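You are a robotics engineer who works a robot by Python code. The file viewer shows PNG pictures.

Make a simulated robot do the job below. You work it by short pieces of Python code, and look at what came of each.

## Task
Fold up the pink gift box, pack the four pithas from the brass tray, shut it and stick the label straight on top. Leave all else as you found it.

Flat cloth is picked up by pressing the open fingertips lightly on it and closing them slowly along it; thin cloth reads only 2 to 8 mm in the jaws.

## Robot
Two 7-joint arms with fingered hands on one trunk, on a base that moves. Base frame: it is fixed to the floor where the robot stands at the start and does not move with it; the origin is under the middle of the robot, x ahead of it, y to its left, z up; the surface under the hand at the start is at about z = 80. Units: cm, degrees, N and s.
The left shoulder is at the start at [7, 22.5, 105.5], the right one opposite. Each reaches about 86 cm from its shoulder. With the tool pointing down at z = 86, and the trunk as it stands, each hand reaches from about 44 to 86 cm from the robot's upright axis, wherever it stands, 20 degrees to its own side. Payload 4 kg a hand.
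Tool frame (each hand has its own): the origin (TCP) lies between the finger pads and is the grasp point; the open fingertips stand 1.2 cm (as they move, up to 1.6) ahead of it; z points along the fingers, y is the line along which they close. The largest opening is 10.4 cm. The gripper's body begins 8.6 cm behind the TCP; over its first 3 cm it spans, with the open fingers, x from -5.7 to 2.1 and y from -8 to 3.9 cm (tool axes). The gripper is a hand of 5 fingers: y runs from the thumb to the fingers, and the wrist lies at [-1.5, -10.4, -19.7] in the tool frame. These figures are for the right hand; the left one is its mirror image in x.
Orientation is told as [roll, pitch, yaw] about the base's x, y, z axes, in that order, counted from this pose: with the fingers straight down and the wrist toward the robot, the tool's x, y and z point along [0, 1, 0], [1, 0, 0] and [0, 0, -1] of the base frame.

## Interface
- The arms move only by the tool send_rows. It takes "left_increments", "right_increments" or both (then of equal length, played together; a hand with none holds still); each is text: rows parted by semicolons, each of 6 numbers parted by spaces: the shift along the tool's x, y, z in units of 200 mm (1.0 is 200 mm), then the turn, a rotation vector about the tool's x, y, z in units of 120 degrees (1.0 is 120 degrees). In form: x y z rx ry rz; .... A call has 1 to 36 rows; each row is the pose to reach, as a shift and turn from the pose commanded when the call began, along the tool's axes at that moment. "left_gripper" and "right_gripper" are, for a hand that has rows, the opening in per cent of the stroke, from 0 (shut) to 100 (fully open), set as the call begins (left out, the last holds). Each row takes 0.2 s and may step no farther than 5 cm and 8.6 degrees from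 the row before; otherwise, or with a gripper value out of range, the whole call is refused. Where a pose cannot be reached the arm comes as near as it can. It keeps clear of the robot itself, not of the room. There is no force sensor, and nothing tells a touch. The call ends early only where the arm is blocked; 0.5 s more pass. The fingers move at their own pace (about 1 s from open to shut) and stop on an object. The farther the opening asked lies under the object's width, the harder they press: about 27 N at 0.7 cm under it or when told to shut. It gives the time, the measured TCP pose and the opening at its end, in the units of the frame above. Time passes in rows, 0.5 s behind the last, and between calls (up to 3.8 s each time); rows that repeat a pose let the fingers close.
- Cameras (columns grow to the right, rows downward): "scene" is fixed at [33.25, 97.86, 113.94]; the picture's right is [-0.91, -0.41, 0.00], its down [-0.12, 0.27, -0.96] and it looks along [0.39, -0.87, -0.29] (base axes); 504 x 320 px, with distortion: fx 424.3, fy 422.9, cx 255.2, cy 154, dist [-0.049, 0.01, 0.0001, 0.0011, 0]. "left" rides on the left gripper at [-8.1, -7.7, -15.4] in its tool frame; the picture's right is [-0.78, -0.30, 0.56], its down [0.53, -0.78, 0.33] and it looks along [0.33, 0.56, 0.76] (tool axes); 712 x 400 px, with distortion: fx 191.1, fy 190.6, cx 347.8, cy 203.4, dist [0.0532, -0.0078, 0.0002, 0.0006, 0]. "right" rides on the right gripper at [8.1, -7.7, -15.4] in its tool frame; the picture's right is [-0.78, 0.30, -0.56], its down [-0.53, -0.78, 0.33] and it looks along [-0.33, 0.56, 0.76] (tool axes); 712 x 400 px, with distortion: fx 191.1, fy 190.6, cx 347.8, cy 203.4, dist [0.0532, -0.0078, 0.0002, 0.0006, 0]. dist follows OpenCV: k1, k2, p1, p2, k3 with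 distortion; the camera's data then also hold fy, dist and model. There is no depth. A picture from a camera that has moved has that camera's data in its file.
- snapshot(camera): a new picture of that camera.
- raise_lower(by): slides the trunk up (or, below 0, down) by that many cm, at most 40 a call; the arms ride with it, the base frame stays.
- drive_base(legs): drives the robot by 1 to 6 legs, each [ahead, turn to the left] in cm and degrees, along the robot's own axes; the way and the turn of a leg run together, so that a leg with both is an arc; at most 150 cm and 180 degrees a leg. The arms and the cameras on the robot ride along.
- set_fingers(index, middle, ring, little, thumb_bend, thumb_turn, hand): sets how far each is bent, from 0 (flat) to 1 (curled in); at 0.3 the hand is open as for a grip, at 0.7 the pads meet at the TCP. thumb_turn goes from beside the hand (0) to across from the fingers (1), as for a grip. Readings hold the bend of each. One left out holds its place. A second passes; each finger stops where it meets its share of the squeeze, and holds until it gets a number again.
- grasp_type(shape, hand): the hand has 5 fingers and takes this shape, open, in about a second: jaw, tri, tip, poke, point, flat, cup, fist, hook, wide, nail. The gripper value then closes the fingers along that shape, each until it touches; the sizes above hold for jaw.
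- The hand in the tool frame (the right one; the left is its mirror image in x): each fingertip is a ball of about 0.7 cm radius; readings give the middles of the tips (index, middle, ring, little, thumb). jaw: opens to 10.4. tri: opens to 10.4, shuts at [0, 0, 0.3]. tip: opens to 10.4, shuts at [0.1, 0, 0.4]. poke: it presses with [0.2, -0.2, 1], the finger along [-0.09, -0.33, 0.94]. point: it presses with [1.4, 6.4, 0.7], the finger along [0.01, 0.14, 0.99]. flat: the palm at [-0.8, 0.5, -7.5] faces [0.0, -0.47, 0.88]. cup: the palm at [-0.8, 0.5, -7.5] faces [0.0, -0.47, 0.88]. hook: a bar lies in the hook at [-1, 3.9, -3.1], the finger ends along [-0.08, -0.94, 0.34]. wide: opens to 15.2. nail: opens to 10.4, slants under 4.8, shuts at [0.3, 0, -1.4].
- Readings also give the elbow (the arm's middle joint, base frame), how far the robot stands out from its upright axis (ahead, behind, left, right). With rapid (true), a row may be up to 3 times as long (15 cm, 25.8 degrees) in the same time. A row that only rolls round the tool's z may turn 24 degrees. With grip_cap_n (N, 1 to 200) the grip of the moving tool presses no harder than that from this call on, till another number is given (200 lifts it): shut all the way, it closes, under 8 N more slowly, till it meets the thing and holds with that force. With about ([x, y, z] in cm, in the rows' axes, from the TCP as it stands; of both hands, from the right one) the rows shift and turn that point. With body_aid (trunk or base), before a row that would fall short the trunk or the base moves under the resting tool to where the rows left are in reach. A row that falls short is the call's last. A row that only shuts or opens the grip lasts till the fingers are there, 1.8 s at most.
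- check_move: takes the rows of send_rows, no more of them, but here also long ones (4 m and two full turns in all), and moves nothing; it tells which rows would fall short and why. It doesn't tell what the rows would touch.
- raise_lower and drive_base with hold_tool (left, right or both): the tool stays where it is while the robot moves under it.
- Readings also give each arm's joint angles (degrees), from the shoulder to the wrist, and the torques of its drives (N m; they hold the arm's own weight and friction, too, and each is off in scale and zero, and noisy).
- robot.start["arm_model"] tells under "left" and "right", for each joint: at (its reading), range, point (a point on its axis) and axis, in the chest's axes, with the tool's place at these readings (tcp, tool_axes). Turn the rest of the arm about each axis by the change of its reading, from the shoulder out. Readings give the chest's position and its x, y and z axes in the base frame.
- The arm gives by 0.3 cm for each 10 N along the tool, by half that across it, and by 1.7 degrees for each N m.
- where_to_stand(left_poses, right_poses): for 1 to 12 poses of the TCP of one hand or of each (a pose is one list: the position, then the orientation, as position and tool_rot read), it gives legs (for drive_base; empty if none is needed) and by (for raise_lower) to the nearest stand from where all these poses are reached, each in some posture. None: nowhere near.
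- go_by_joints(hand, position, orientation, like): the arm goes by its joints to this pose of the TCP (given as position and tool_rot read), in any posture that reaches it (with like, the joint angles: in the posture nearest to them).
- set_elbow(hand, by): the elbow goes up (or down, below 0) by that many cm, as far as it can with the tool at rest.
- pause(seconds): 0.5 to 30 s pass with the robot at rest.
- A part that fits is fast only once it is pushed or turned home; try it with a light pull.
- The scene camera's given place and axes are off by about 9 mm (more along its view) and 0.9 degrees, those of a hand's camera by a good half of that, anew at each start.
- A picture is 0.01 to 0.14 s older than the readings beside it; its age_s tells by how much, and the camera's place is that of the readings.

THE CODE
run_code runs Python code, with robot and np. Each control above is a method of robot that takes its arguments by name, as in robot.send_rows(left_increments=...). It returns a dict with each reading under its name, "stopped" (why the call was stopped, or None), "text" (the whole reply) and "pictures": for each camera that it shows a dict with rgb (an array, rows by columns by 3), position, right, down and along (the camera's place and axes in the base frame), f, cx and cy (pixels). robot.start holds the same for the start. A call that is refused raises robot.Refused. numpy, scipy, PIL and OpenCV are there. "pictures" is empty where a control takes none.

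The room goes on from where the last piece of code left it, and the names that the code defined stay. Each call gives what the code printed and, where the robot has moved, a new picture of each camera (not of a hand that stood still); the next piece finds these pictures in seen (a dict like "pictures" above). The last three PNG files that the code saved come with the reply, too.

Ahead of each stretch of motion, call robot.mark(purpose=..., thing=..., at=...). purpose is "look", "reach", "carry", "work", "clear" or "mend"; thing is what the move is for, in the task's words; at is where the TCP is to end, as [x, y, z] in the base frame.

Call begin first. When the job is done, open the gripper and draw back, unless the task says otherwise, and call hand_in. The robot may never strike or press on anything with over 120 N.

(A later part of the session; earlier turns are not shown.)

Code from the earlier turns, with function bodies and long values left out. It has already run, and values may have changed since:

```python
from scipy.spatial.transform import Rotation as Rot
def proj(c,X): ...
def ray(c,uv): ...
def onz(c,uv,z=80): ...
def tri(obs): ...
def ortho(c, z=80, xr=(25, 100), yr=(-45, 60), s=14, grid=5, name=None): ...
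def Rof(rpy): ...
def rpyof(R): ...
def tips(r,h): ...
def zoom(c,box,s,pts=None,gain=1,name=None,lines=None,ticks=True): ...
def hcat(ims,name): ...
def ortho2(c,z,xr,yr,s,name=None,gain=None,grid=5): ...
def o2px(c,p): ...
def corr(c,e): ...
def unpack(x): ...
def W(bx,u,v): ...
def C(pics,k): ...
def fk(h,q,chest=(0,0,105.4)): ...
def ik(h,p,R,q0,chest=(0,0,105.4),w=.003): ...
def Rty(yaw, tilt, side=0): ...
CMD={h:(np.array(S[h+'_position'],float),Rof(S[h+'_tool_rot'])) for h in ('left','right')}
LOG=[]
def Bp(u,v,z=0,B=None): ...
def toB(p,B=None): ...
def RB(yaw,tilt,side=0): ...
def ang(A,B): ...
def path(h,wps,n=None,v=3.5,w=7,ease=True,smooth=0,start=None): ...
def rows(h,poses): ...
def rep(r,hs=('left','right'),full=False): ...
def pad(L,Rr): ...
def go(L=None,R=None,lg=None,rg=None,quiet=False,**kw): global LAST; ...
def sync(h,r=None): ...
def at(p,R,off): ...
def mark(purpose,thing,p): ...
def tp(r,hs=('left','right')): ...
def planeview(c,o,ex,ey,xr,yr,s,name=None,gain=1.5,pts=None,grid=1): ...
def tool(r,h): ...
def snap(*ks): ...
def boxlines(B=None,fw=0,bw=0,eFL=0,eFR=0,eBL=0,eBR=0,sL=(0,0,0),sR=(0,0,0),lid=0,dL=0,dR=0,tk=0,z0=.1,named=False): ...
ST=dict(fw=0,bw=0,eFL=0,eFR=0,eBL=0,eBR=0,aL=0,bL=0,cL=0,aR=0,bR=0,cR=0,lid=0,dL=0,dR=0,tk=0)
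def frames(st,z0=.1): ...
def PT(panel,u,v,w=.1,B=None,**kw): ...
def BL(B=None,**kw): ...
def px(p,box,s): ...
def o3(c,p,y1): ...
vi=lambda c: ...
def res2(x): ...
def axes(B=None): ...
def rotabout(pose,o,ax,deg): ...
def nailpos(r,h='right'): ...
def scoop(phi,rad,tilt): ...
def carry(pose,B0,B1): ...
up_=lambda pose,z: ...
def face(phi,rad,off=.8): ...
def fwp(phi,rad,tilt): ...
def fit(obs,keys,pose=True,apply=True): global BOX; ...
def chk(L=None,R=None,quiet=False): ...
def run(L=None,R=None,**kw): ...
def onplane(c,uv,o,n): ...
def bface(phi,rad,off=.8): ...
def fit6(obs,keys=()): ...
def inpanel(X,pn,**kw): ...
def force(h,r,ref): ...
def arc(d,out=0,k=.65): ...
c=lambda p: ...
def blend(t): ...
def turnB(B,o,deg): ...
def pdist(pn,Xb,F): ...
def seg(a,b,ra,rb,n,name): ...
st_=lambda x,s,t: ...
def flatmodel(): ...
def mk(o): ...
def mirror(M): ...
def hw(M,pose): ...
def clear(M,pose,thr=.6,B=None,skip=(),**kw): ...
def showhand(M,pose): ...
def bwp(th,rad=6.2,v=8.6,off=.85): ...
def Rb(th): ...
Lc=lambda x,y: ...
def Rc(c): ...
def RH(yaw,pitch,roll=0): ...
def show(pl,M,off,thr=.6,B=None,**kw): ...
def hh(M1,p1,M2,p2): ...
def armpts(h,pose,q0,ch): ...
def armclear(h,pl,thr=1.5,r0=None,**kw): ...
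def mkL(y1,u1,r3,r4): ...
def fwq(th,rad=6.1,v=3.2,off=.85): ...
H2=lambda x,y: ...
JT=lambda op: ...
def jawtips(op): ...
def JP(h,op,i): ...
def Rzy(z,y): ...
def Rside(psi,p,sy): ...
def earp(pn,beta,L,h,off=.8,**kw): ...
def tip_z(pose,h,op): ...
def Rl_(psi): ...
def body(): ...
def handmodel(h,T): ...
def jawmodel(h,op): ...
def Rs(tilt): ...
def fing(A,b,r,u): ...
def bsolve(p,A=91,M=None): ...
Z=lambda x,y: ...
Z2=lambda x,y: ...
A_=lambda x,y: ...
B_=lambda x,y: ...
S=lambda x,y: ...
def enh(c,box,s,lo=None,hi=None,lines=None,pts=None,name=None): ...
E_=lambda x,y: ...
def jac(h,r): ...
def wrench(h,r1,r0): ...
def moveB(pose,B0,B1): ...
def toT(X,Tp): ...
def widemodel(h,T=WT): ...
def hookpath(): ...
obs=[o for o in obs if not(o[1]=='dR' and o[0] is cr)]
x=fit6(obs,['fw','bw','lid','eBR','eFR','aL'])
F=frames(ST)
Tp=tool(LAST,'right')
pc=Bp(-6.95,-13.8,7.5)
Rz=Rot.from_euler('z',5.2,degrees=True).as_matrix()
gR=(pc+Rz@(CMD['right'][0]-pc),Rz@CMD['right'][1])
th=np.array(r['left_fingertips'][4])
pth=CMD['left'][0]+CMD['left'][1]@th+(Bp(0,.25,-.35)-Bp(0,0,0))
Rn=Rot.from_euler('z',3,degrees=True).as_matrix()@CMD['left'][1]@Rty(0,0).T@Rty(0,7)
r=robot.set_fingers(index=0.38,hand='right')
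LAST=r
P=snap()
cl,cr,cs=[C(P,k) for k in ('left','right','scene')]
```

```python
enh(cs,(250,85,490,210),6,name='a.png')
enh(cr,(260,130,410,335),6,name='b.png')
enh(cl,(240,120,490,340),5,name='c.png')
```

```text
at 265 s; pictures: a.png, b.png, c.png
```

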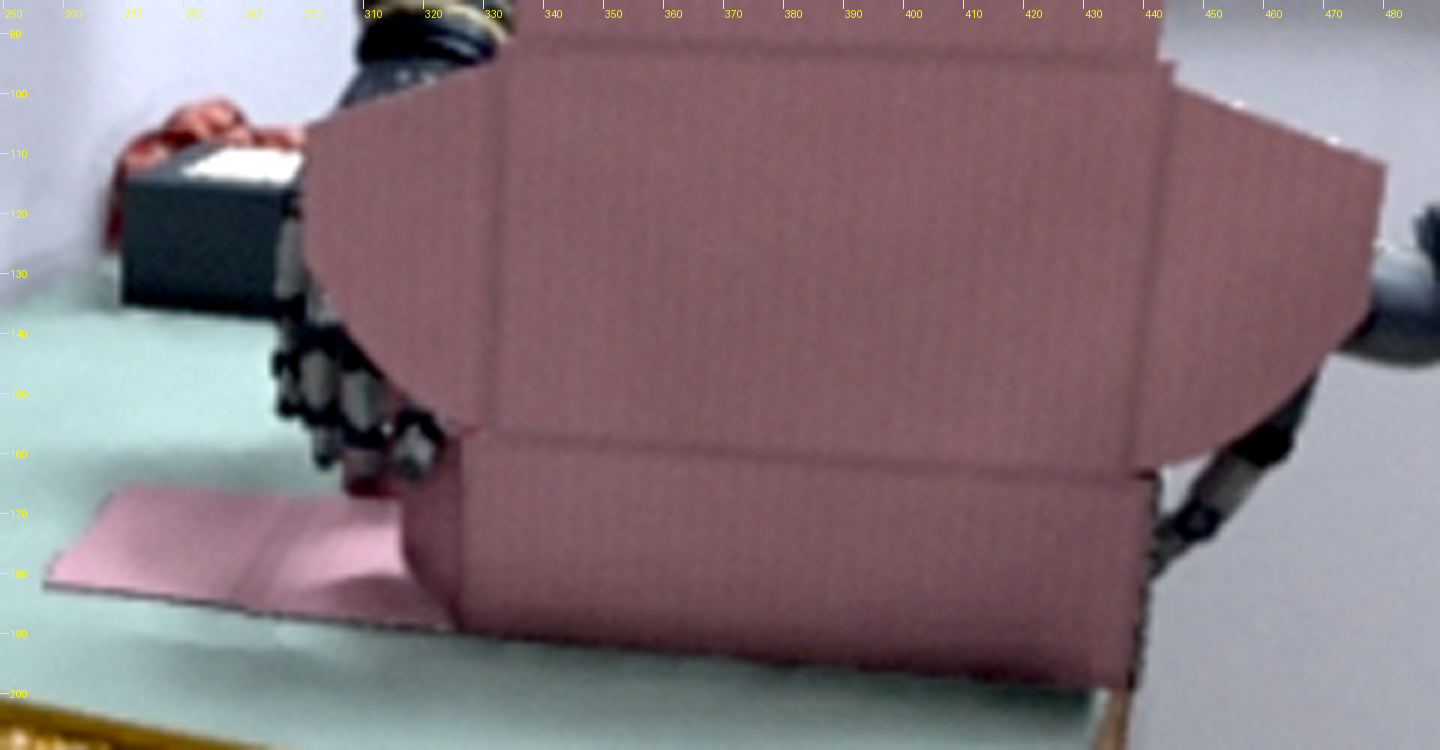

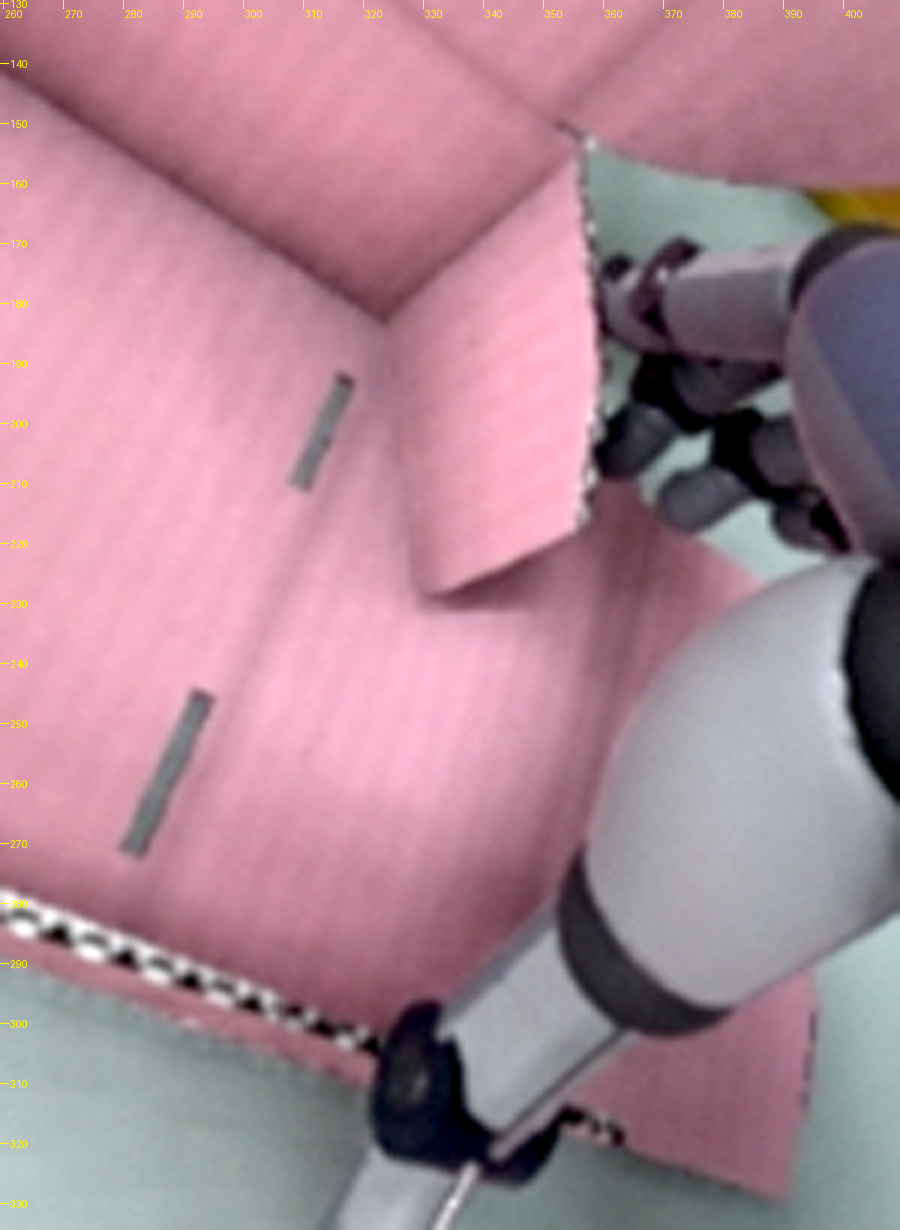

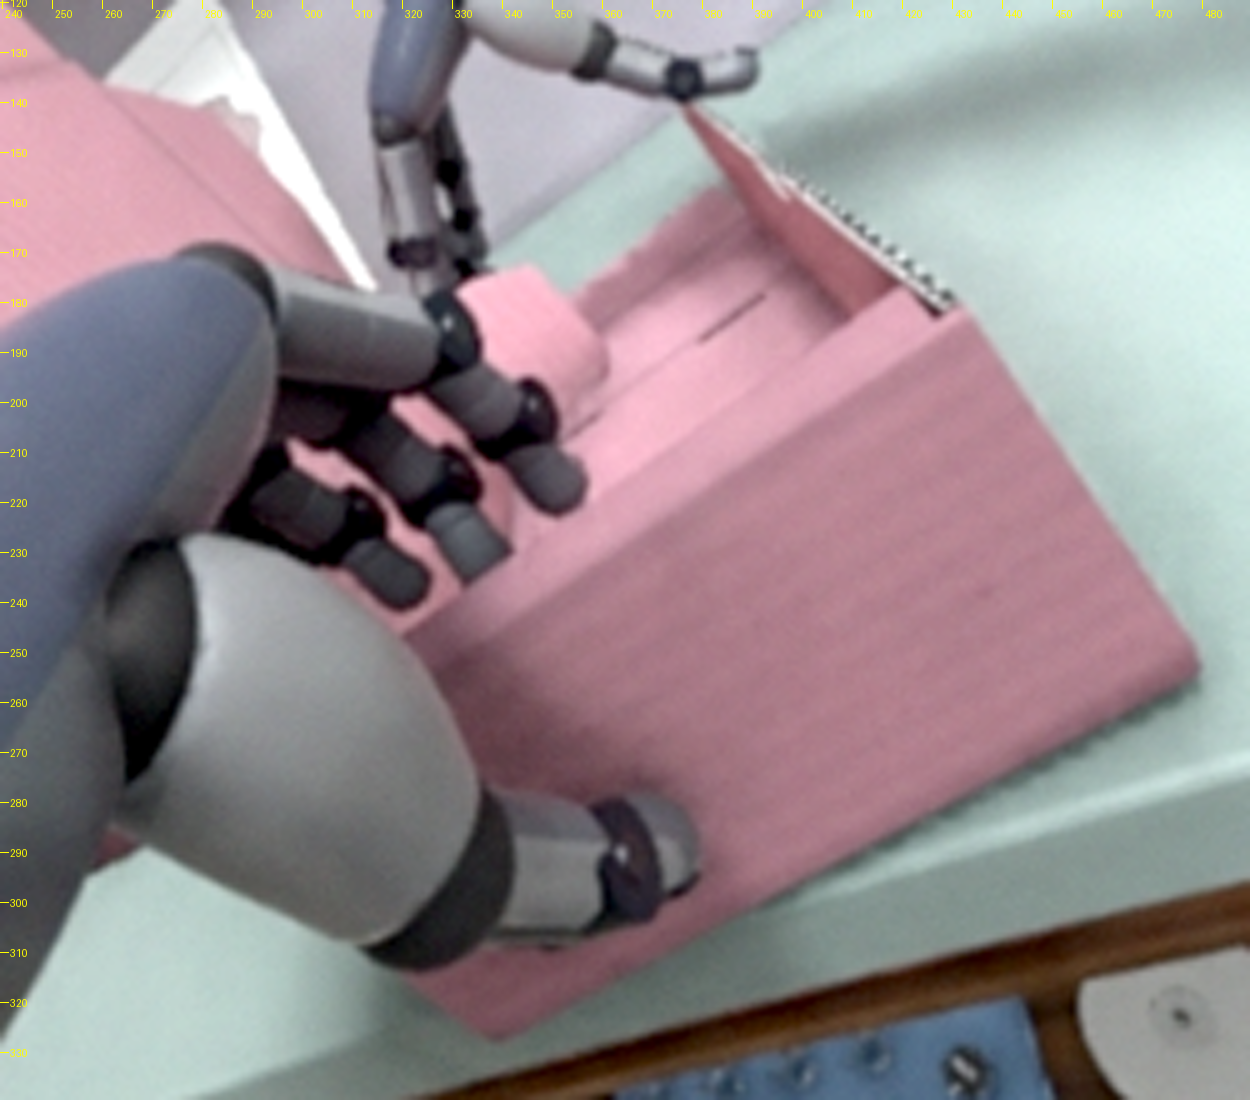

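```python
obs=[(cs,'iwR',(6.6,-27.15),(256.7,182)),(cs,'iwR',(-6.6,-27.15),(269.5,165)),(cs,'base',(7.25,-11.28,0),(326.5,189.5)),(cs,'base',(7.25,11.68,0),(438.5,199.5)),(cs,'lid',(28.8,10.55),(445,94.5)),(cs,'lid',(28.8,-10.55),(333,91)),(cs,'bw',(14.72,11.28),(441,163.5)),(cs,'bw',(14.72,-11.28),(326.5,156.5)),
(cr,'base',(5.3,-11,.15),(317,191.5)),(cr,'base',(2.3,-11,.15),(309,211)),(cr,'base',(-2.3,-11,.15),(293.3,244.5)),(cr,'base',(-5.3,-11,.15),(281,272)),(cr,'iwR',(-6.6,-27.15),(390.5,329.5)),(cr,'bw',(14.72,-11.28),(356.5,153.5)),(cr,'bw',(14.74,-10.55),(352,149.7)),(cr,'eBR',(7.45,-18.05),(331,229)),(cr,'eBR',(13,-18.05),(357,217)),
(cl,'base',(-7.25,11.68,0),(479.5,254.5)),(cl,'base',(7.25,11.68,0),(339,327.5)),(cl,'base',(-5.3,-11,.15),(392.5,178.5)),(cl,'base',(-2.3,-11,.15),(379.5,187.7)),(cl,'lid',(28.8,-10.55),(254,131.5)),(cl,'owL',(-7.25,19.17,0),(433,181.5)),(cl,'eBR',(13,-18.05),(345,172.5)),
(cr,'fw',((-14.72,-10),(-14.72,10)),(262,283.5)),(cr,'fw',((-14.72,-10),(-14.72,10)),(20,198)),(cl,'fw',((-14.72,-10),(-14.72,10)),(420,173.5)),(cr,'eFR',(-13,-18.05),(363,319))]
x=fit6(obs,['fw','bw','lid','eBR','eFR','aL'])
print(wrench('left',LOG[-1],LOG[-2]))
```

```text
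[44.6   3.16 80.23  0.79 -0.07 98.49 89.66 86.63  1.68 63.38  1.65 89.56] [0.7 2.1 0.3 1.1 1.1 0.6 1.3 1.3 1.9 0.8 1.2 0.9 2.3 1.4 0.9 1.3 0.5 1.5 1.9 0.3 0.4 0.1 0.8 0.8 1.1 0.1 1.3 0.5]
[ 3.42 -4.12  1.91  0.48  0.14  0.72]
at 265 s; pictures: none, as the robot has not moved
```

```python
BOX=np.array([x[0],x[1],79.92,x[5]]);ST.update(fw=89.7,bw=87.5,lid=0.8,eBR=63.4,eFR=1.6,aL=89.6)
tb=toB(tips(LAST,'left'));print(np.round(tb,2))
err=np.array(LAST['left_position'])-CMD['left'][0];print(err)
thumb=lambda op:np.array([0,-0.8-5.2*op/100,.3])
e0=np.array([-.15,.14,.15])
tv=toB(tips(LAST,'left')[4])
wp=[at(Bp(tv[0],tv[1],3.15)-e0,Rs(27),thumb(42)),at(Bp(tv[0],tv[1],3.0)-e0,Rs(16),thumb(42))]
pL=[wp[0]]*1+path('left',wp[1:],n=5,start=wp[0])
print(ang(CMD['left'][1],wp[0][1]),np.linalg.norm(CMD['left'][0]-wp[0][0]))
mark('work','left inner wall of the box',wp[-1][0])
r=run(L=pL,lg=42)
P=snap()
cl,cr,cs=[C(P,k) for k in ('left','right','scene')]
ST.update(bL=65,cL=68)
zoom(cs,(230,50,504,215),5,name='a.png',lines=BL(),gain=1.8)
zoom(cr,(0,0,712,400),2,name='b.png',lines=BL())
zoom(cl,(240,80,500,340),4,name='c.png')
```

```text
[[ 0.13  6.55  7.38]
 [ 2.29  6.46  6.85]
 [ 4.29  6.25  7.34]
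 [ 5.66  5.66  9.26]
 [ 1.23 12.08  3.58]]
[-0.28  0.14  0.28]
7.442847889941475 1.8644240187491736
t 267.1 chest [-2.16, 0.08, 115.39]
left pos [34.97  3.02 84.26] err [-0.41  0.16  0.38] rot err [0.16 0.23 0.17] open 2.9 jaw elbow [9.7, 25.85, 82.93]
   q [6.5, 8.8, -60.4, 132.9, -40.2, -103.0, 52.0] tq [4.85, -3.52, 0.84, 5.19, -0.75, 0.55, 0.24]
   bend [0.61, 0.66, 0.62, 0.68, 0.55, 1.0] tips [[-0.61, 1.92, 0.39], [1.1, 1.19, 0.32], [2.76, 1.78, -0.04], [4.13, 1.22, -1.11], [0.03, -3.26, 0.37]]
   tips in box [[0.68, 7.58, 4.49], [2.39, 8.31, 4.36], [4.05, 7.85, 4.87], [5.41, 8.68, 5.75], [1.31, 12.58, 3.1]]
at 267 s; pictures: scene, left, a.png, b.png, c.png
```

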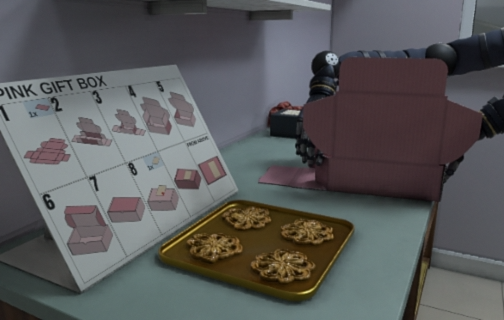

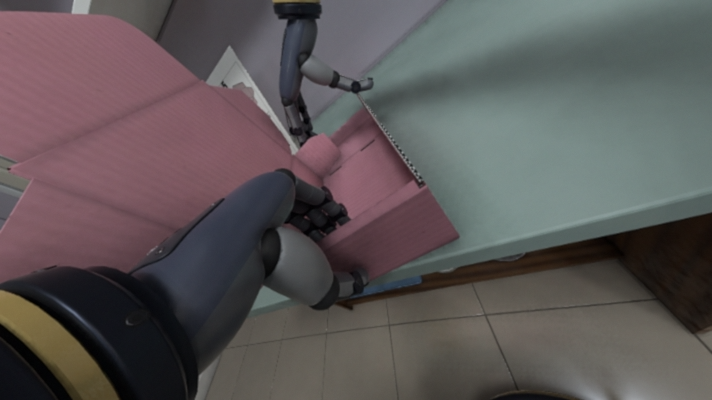

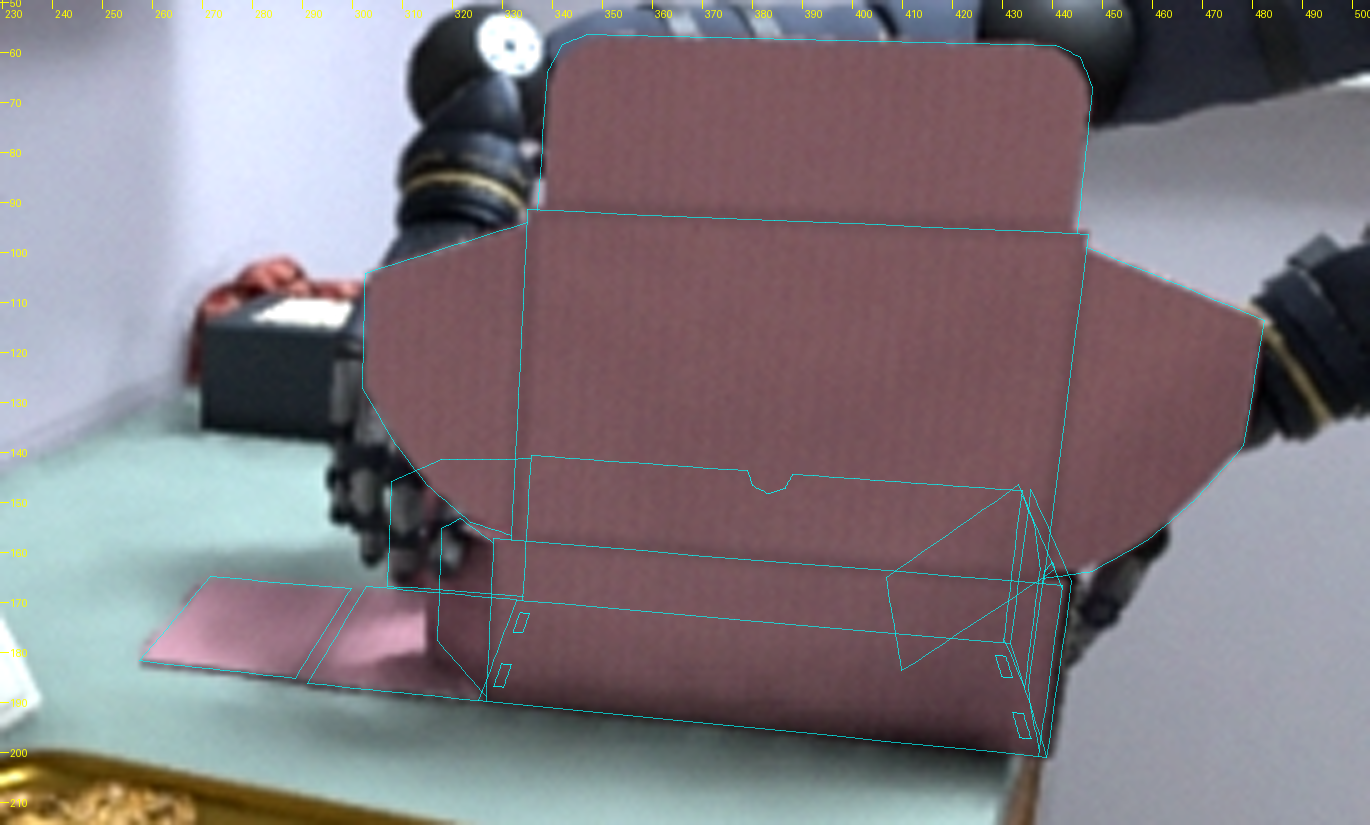

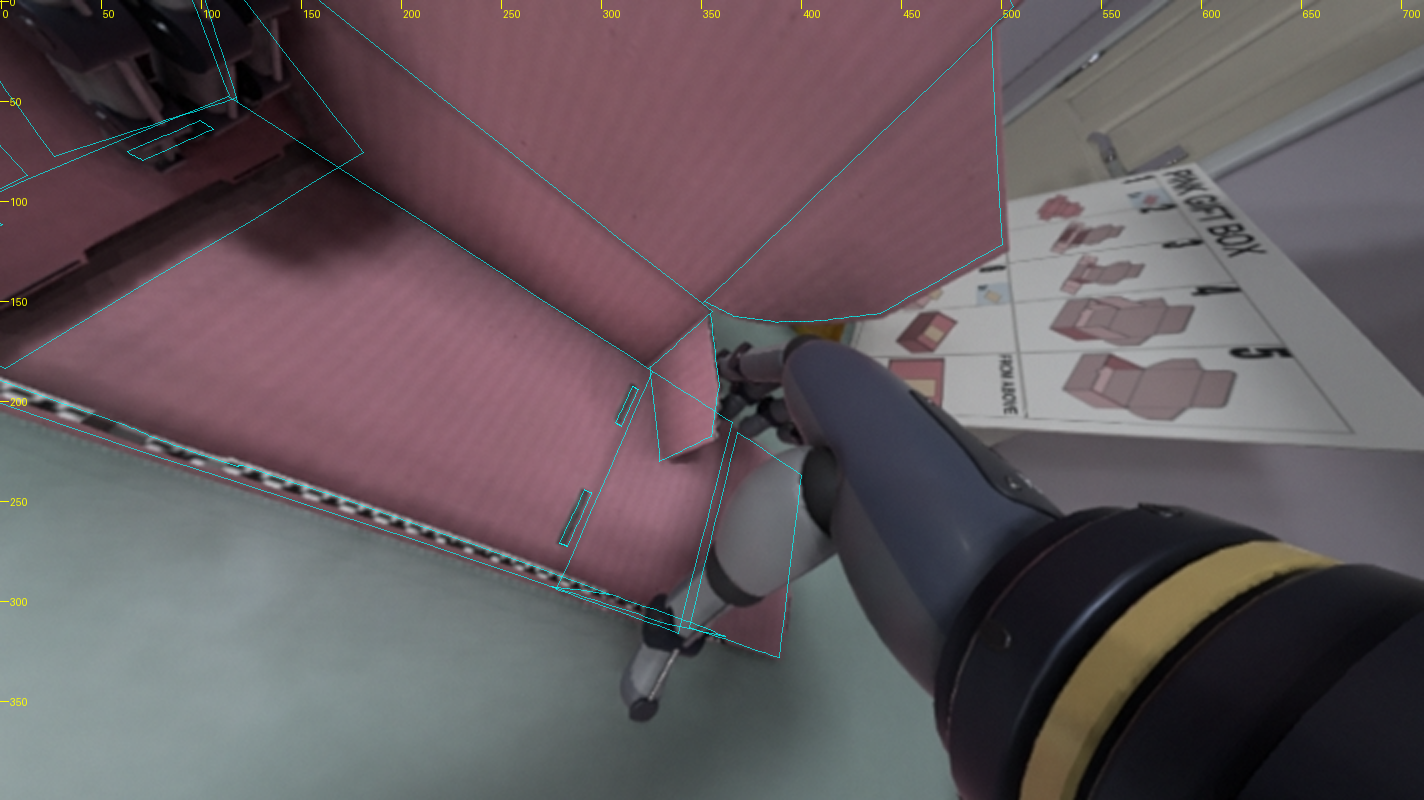

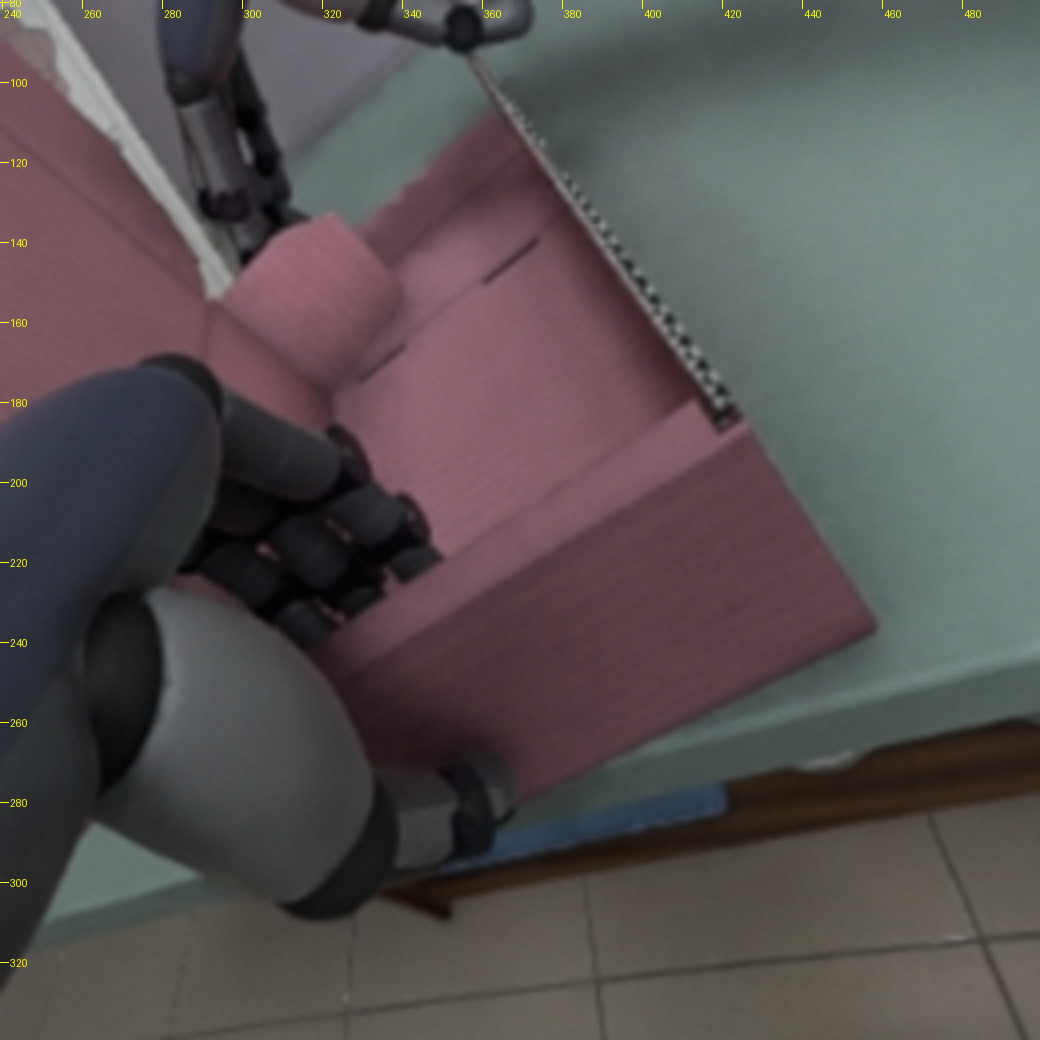

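```python
e0=np.array([-.35,.15,.3])
g=at(Bp(1.3,12.35,3.1)-e0,Rs(9),np.array([0,-1.2,.3]))
pL=path('left',[g],n=3,ease=False)+[g]*2
mark('work','left inner wall of the box',g[0])
r=run(L=pL,lg=0)
P=snap()
cl,cr,cs=[C(P,k) for k in ('left','right','scene')]
ST.update(bL=88,cL=92,aL=90)
zoom(cs,(230,50,504,215),5,name='a.png',lines=BL(),gain=1.8)
zoom(cr,(0,0,400,300),3.5,name='b.png',gain=1.5)
zoom(cl,(240,80,500,340),4,name='c.png',gain=1.3)
```

```text
t 268.6 chest [-2.12, 0.09, 115.39]
left pos [33.42  2.79 83.48] err [-0.24  0.15  0.28] rot err [ 0.11 -0.08  0.43] open 0.32 jaw elbow [8.82, 24.47, 82.84]
   q [5.2, 6.2, -58.0, 133.7, -36.0, -107.3, 49.6] tq [3.77, -4.35, 0.02, 4.94, -0.07, 0.27, 0.25]
   bend [0.71, 0.71, 0.67, 0.71, 0.61, 1.0] tips [[-1.08, 0.08, 0.24], [1.01, 0.12, 0.52], [2.85, 1.27, -0.13], [4.1, 0.49, -1.23], [-0.12, -1.7, 0.26]]
   tips in box [[0.21, 10.98, 3.33], [2.3, 10.91, 3.07], [4.15, 9.89, 3.89], [5.39, 10.85, 4.86], [1.16, 12.74, 3.03]]
at 269 s; pictures: scene, right, left, a.png, b.png, c.png
```

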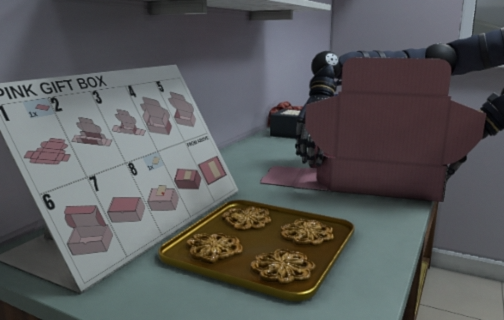

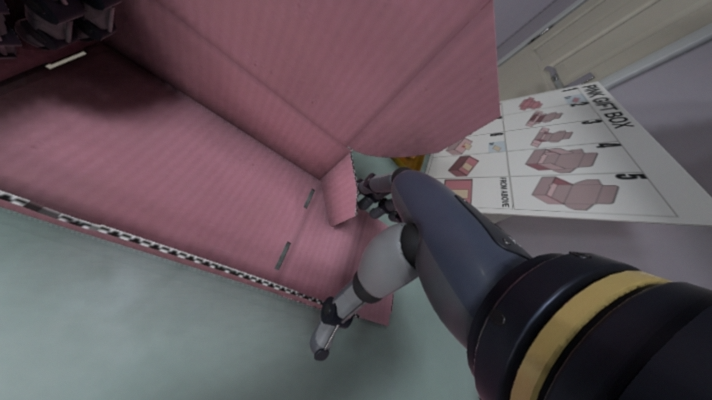

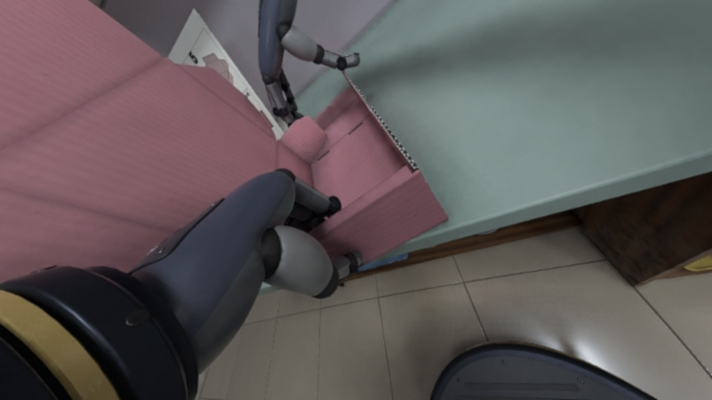

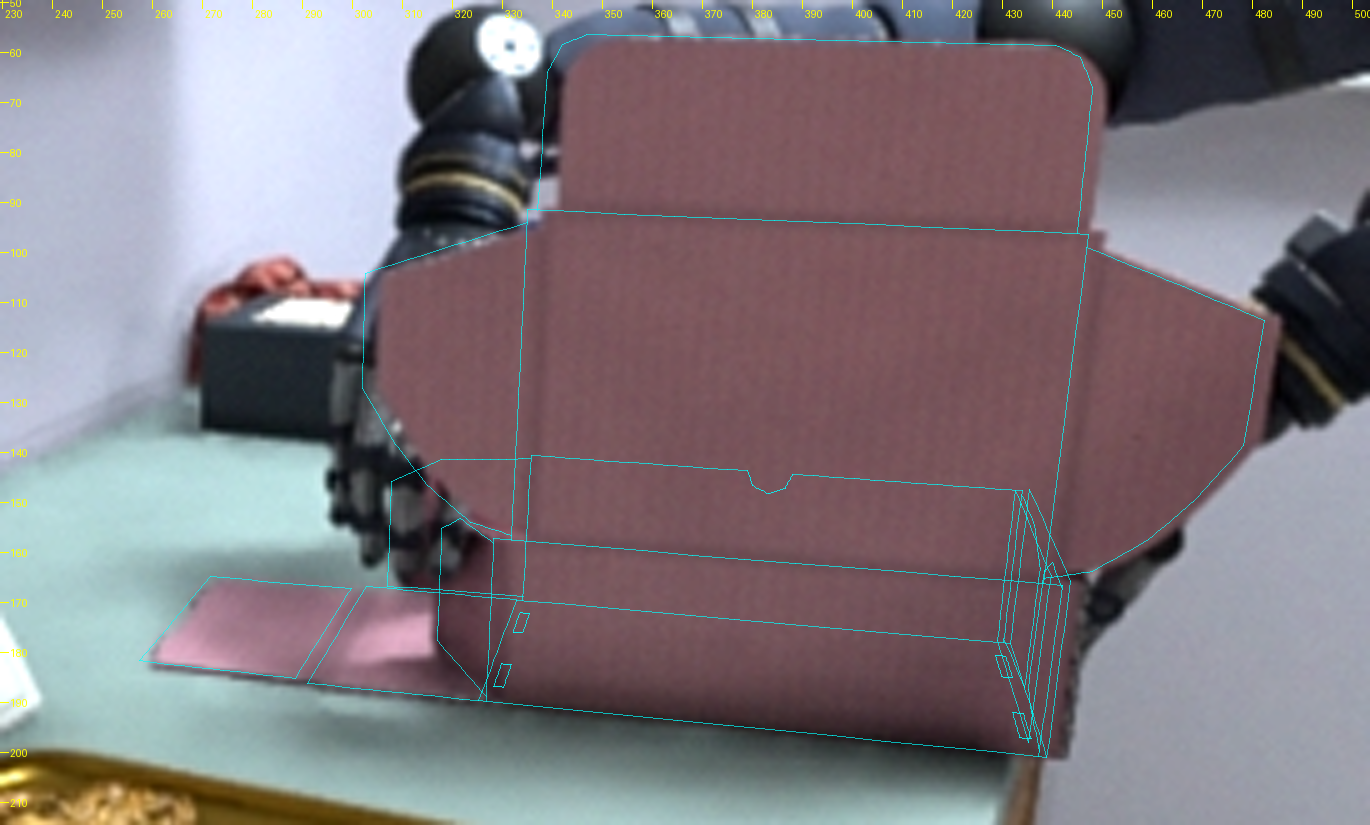

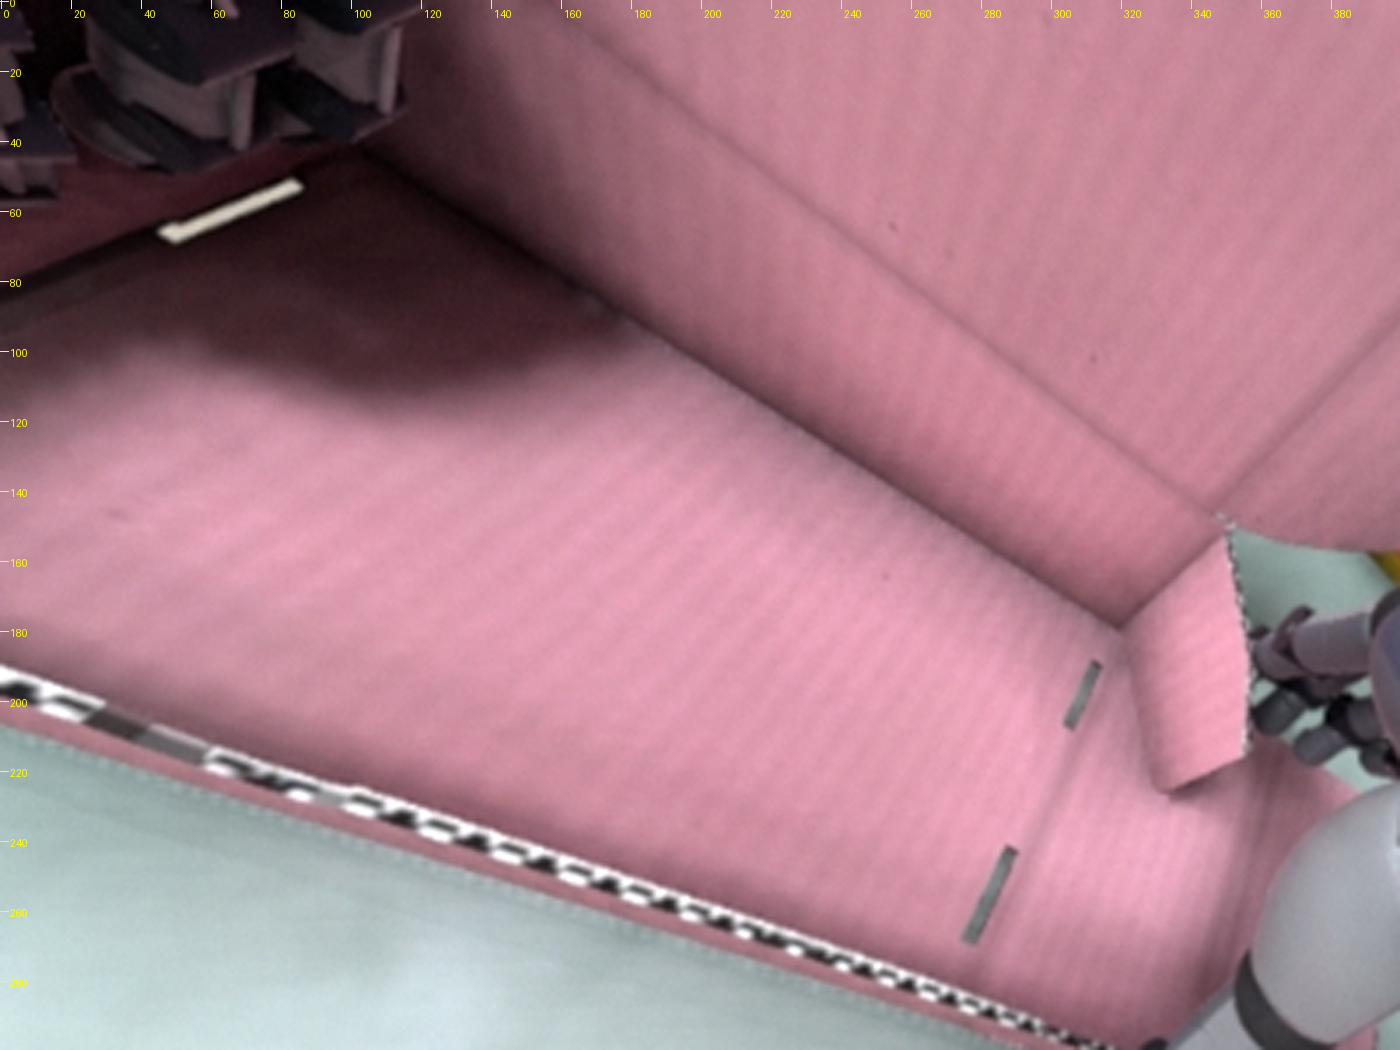

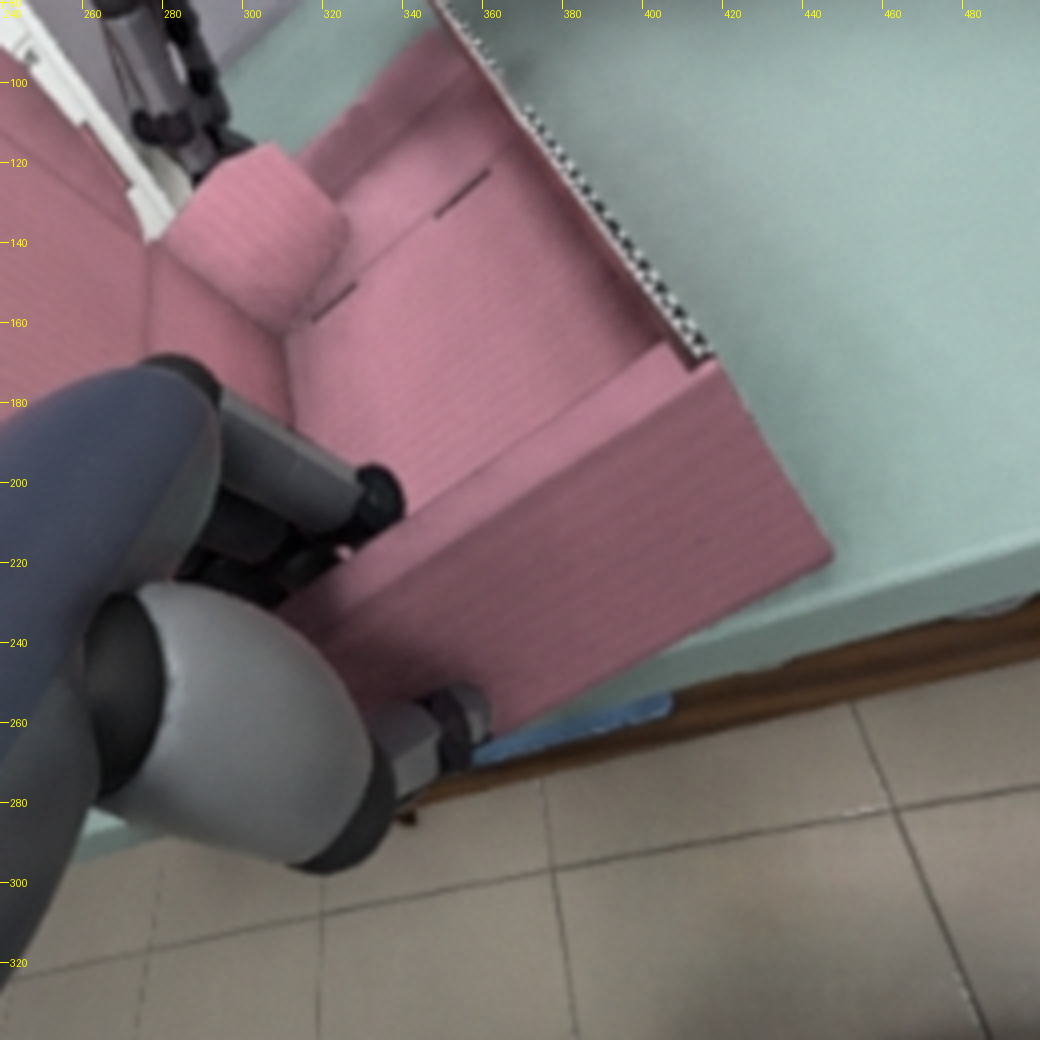

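```python
enh(cr,(0,20,130,110),10,name='a.png',lo=5,hi=70)
BOX[:2]=Bp(0,.55)[:2]
enh(cl,(380,145,455,230),12,name='b.png',lines=None)
enh(cl,(380,145,455,230),12,name='c.png',lines=BL())
```

```text
at 269 s; pictures: a.png, b.png, c.png
```

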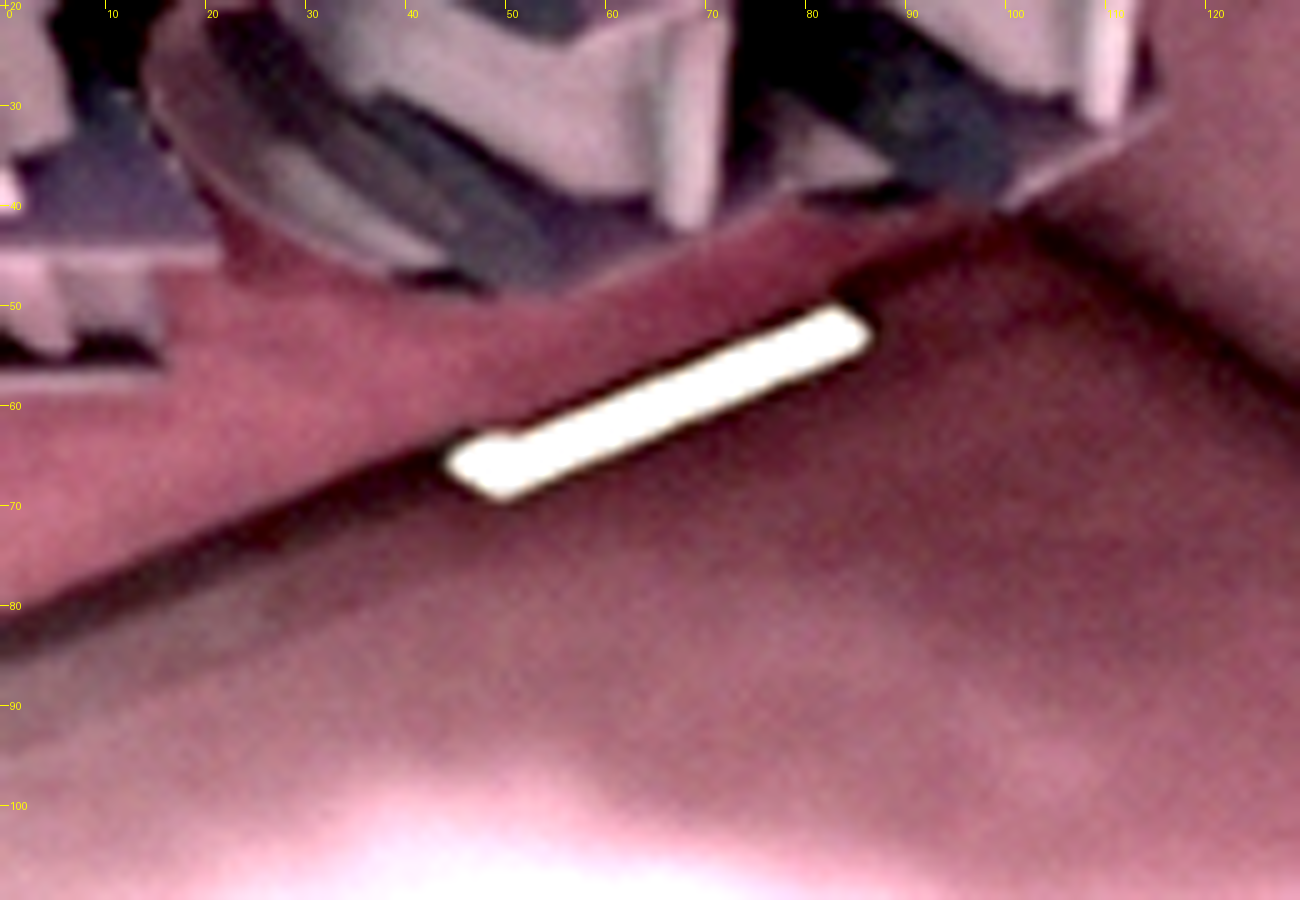

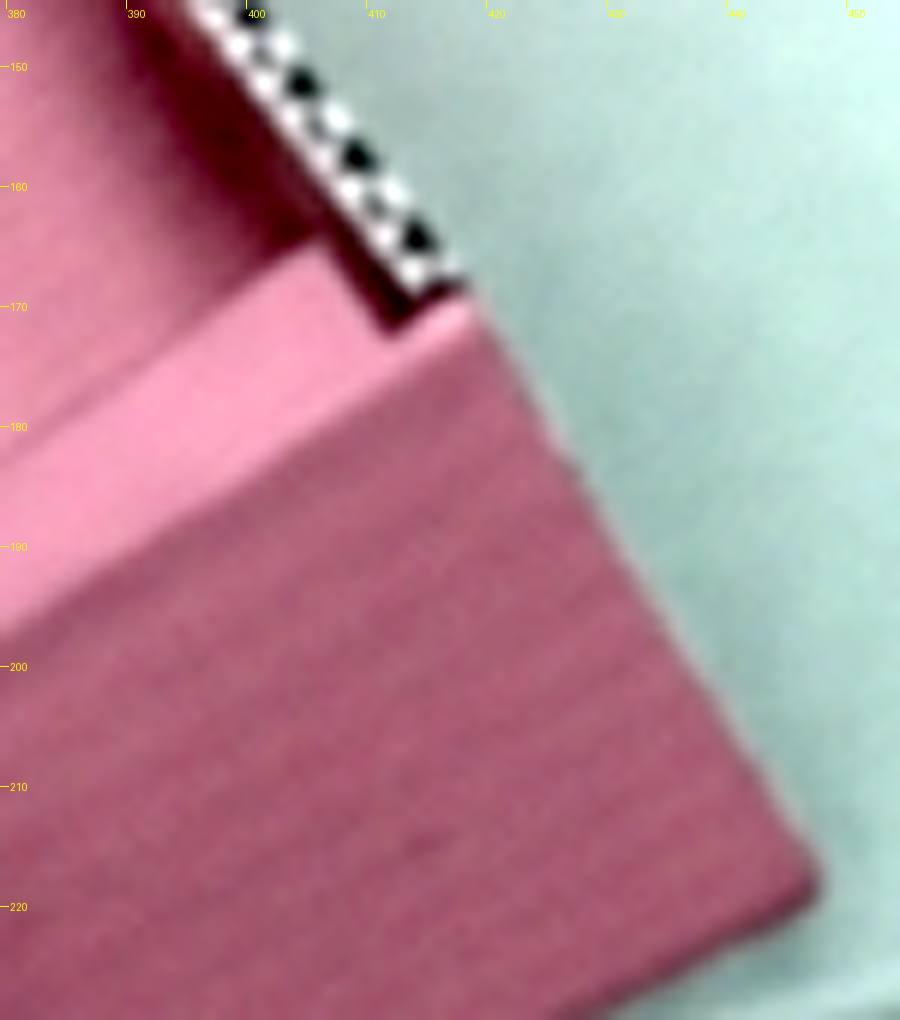

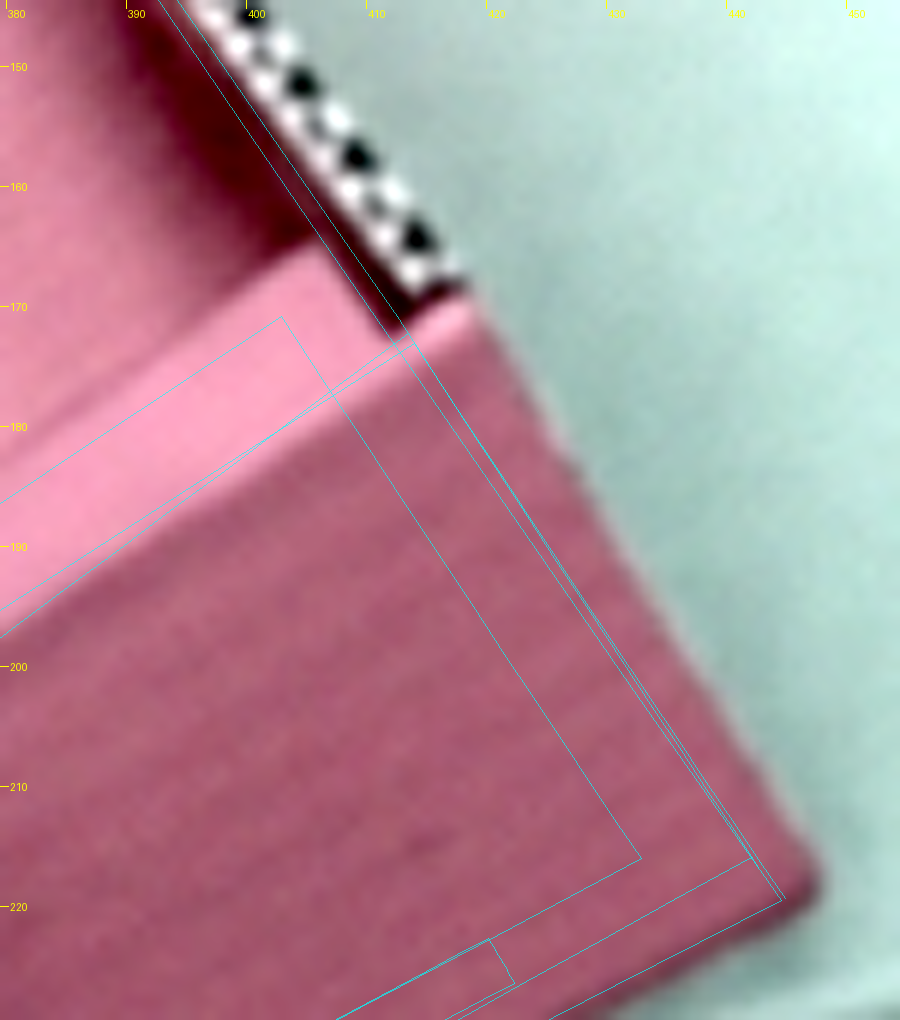

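```python
print(LAST['text']);print([k for k in LAST if k not in ('pictures','text')])
```

```text
time_s: 268.6
left_position: [33.42, 2.79, 83.48]
left_tool_rot: [0.1, -9.1, 8.9]
left_opening: 0.32
left_shape: jaw
left_bend: [0.71, 0.71, 0.67, 0.71, 0.61, 1.0]
left_fingertips: [[-1.08, 0.08, 0.24], [1.01, 0.12, 0.52], [2.85, 1.27, -0.13], [4.1, 0.49, -1.23], [-0.12, -1.7, 0.26]]
left_joint angles: [5.2, 6.2, -58.0, 133.7, -36.0, -107.3, 49.6]
left_joint torques: [3.77, -4.35, 0.02, 4.94, -0.07, 0.27, 0.25]
left_elbow: [8.82, 24.47, 82.84]
right_position: [58.66, 4.02, 85.61]
right_tool_rot: [-0.3, 0.0, 96.0]
right_opening: 12.99
right_shape: fingers
right_bend: [0.28, 0.35, 0.38, 0.39, 0.0, 1.0]
right_fingertips: [[0.64, 6.19, 0.04], [-1.09, 5.15, 0.32], [-2.78, 4.88, 0.17], [-4.36, 4.92, -1.47], [-0.33, -8.14, -1.32]]
right_joint angles: [72.2, 7.7, -72.7, 51.2, -81.3, 69.8, 119.0]
right_joint torques: [17.29, -0.04, 5.47, 1.5, 0.68, -0.3, -0.24]
right_elbow: [36.55, -25.07, 106.04]
left joints allow a turn about the tool's z of: [310.0, -30.0]
trunk travel left (down, up): [-65.0, 29.0]
robot x, y, heading: [-1.98, 0.13, 0.1]
stands out: [68.6, 27.0, 32.5, 32.8]
chest position: [-2.12, 0.09, 115.39]
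chest axes: [[1.0, -0.0001, 0.0], [0.0001, 1.0, -0.0002], [0.0, 0.0002, 1.0]]
['stopped', 'time_s', 'left_position', 'left_tool_rot', 'left_opening', 'left_shape', 'left_bend', 'left_fingertips', 'left_joint angles', 'left_joint torques', 'left_elbow', 'right_position', 'right_tool_rot', 'right_opening', 'right_shape', 'right_bend', 'right_fingertips', 'right_joint angles', 'right_joint torques', 'right_elbow', "left joints allow a turn about the tool's z of", 'trunk travel left (down, up)', 'robot x, y, heading', 'stands out', 'chest position', 'chest axes']
at 269 s; pictures: none, as the robot has not moved
```

```python
obs=[(cs,'iwR',(6.6,-27.15),(259.7,183)),(cs,'base',(7.25,11.68,0),(442.5,201)),(cs,'lid',(28.8,10.55),(450,95.5)),(cs,'lid',(28.8,-10.55),(338,92)),
(cr,'base',(5.3,-11,.15),(312.5,188.5)),(cr,'base',(2.3,-11,.15),(305,207.3)),(cr,'base',(-2.3,-11,.15),(288.5,241.5)),(cr,'base',(-5.3,-11,.15),(276.5,268.7)),(cr,'base',(5.3,10.95,.15),(84.5,51.7)),(cr,'base',(2.3,10.95,.15),(46.7,67)),(cr,'bw',(14.74,-10.55),(347,146.3)),(cr,'eBR',(7.45,-18.05),(333,226)),(cr,'eBR',(13,-18.05),(355.5,214)),
(cl,'base',(-7.25,11.68,0),(448,219.5)),(cl,'base',(-5.3,-11,.15),(361.7,122)),(cl,'base',(-2.3,-11,.15),(348,133.5)),(cl,'base',(2.3,-11,.15),(328.3,150.3)),(cl,'owL',(-7.25,19.17,0),(419,170)),(cl,'eBR',(13,-18.05),(307.5,115)),
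(cr,'fw',((-14.72,-10),(-14.72,10)),(250,278)),(cr,'fw',((-14.72,-10),(-14.72,10)),(120,232)),(cl,'fw',((-14.72,-10),(-14.72,10)),(404,154))]
x=fit6(obs,['fw','bw','lid','eBR','aL'])
BOX=np.array([x[0],x[1],79.92,x[5]]);ST.update(fw=x[6],bw=x[7],lid=x[8],eBR=x[9])
print(np.round(toB(tips(LAST,'right')),2));print(np.round(toB(tips(LAST,'left')),2));print(toB(CMD['right'][0]))
```

```text
[43.84  2.85 80.04  0.47  0.12 99.34 89.67 89.38 -2.12 56.07 89.71] [1.2 1.4 1.2 0.8 0.8 0.4 0.7 0.5 1.5 0.7 1.2 2.3 1.  1.8 1.1 1.1 1.2 0.2 0.7 2.  0.  2.5]
[[  4.97 -14.53   5.65]
 [  3.83 -16.2    5.38]
 [  3.46 -17.87   5.53]
 [  3.41 -19.44   7.18]
 [ -9.39 -14.66   7.01]]
[[ 0.55 10.19  3.33]
 [ 2.64 10.09  3.07]
 [ 4.47  9.04  3.89]
 [ 5.73  9.98  4.86]
 [ 1.53 11.93  3.03]]
[ -1.24 -14.82   5.7 ]
at 269 s; pictures: none, as the robot has not moved
```

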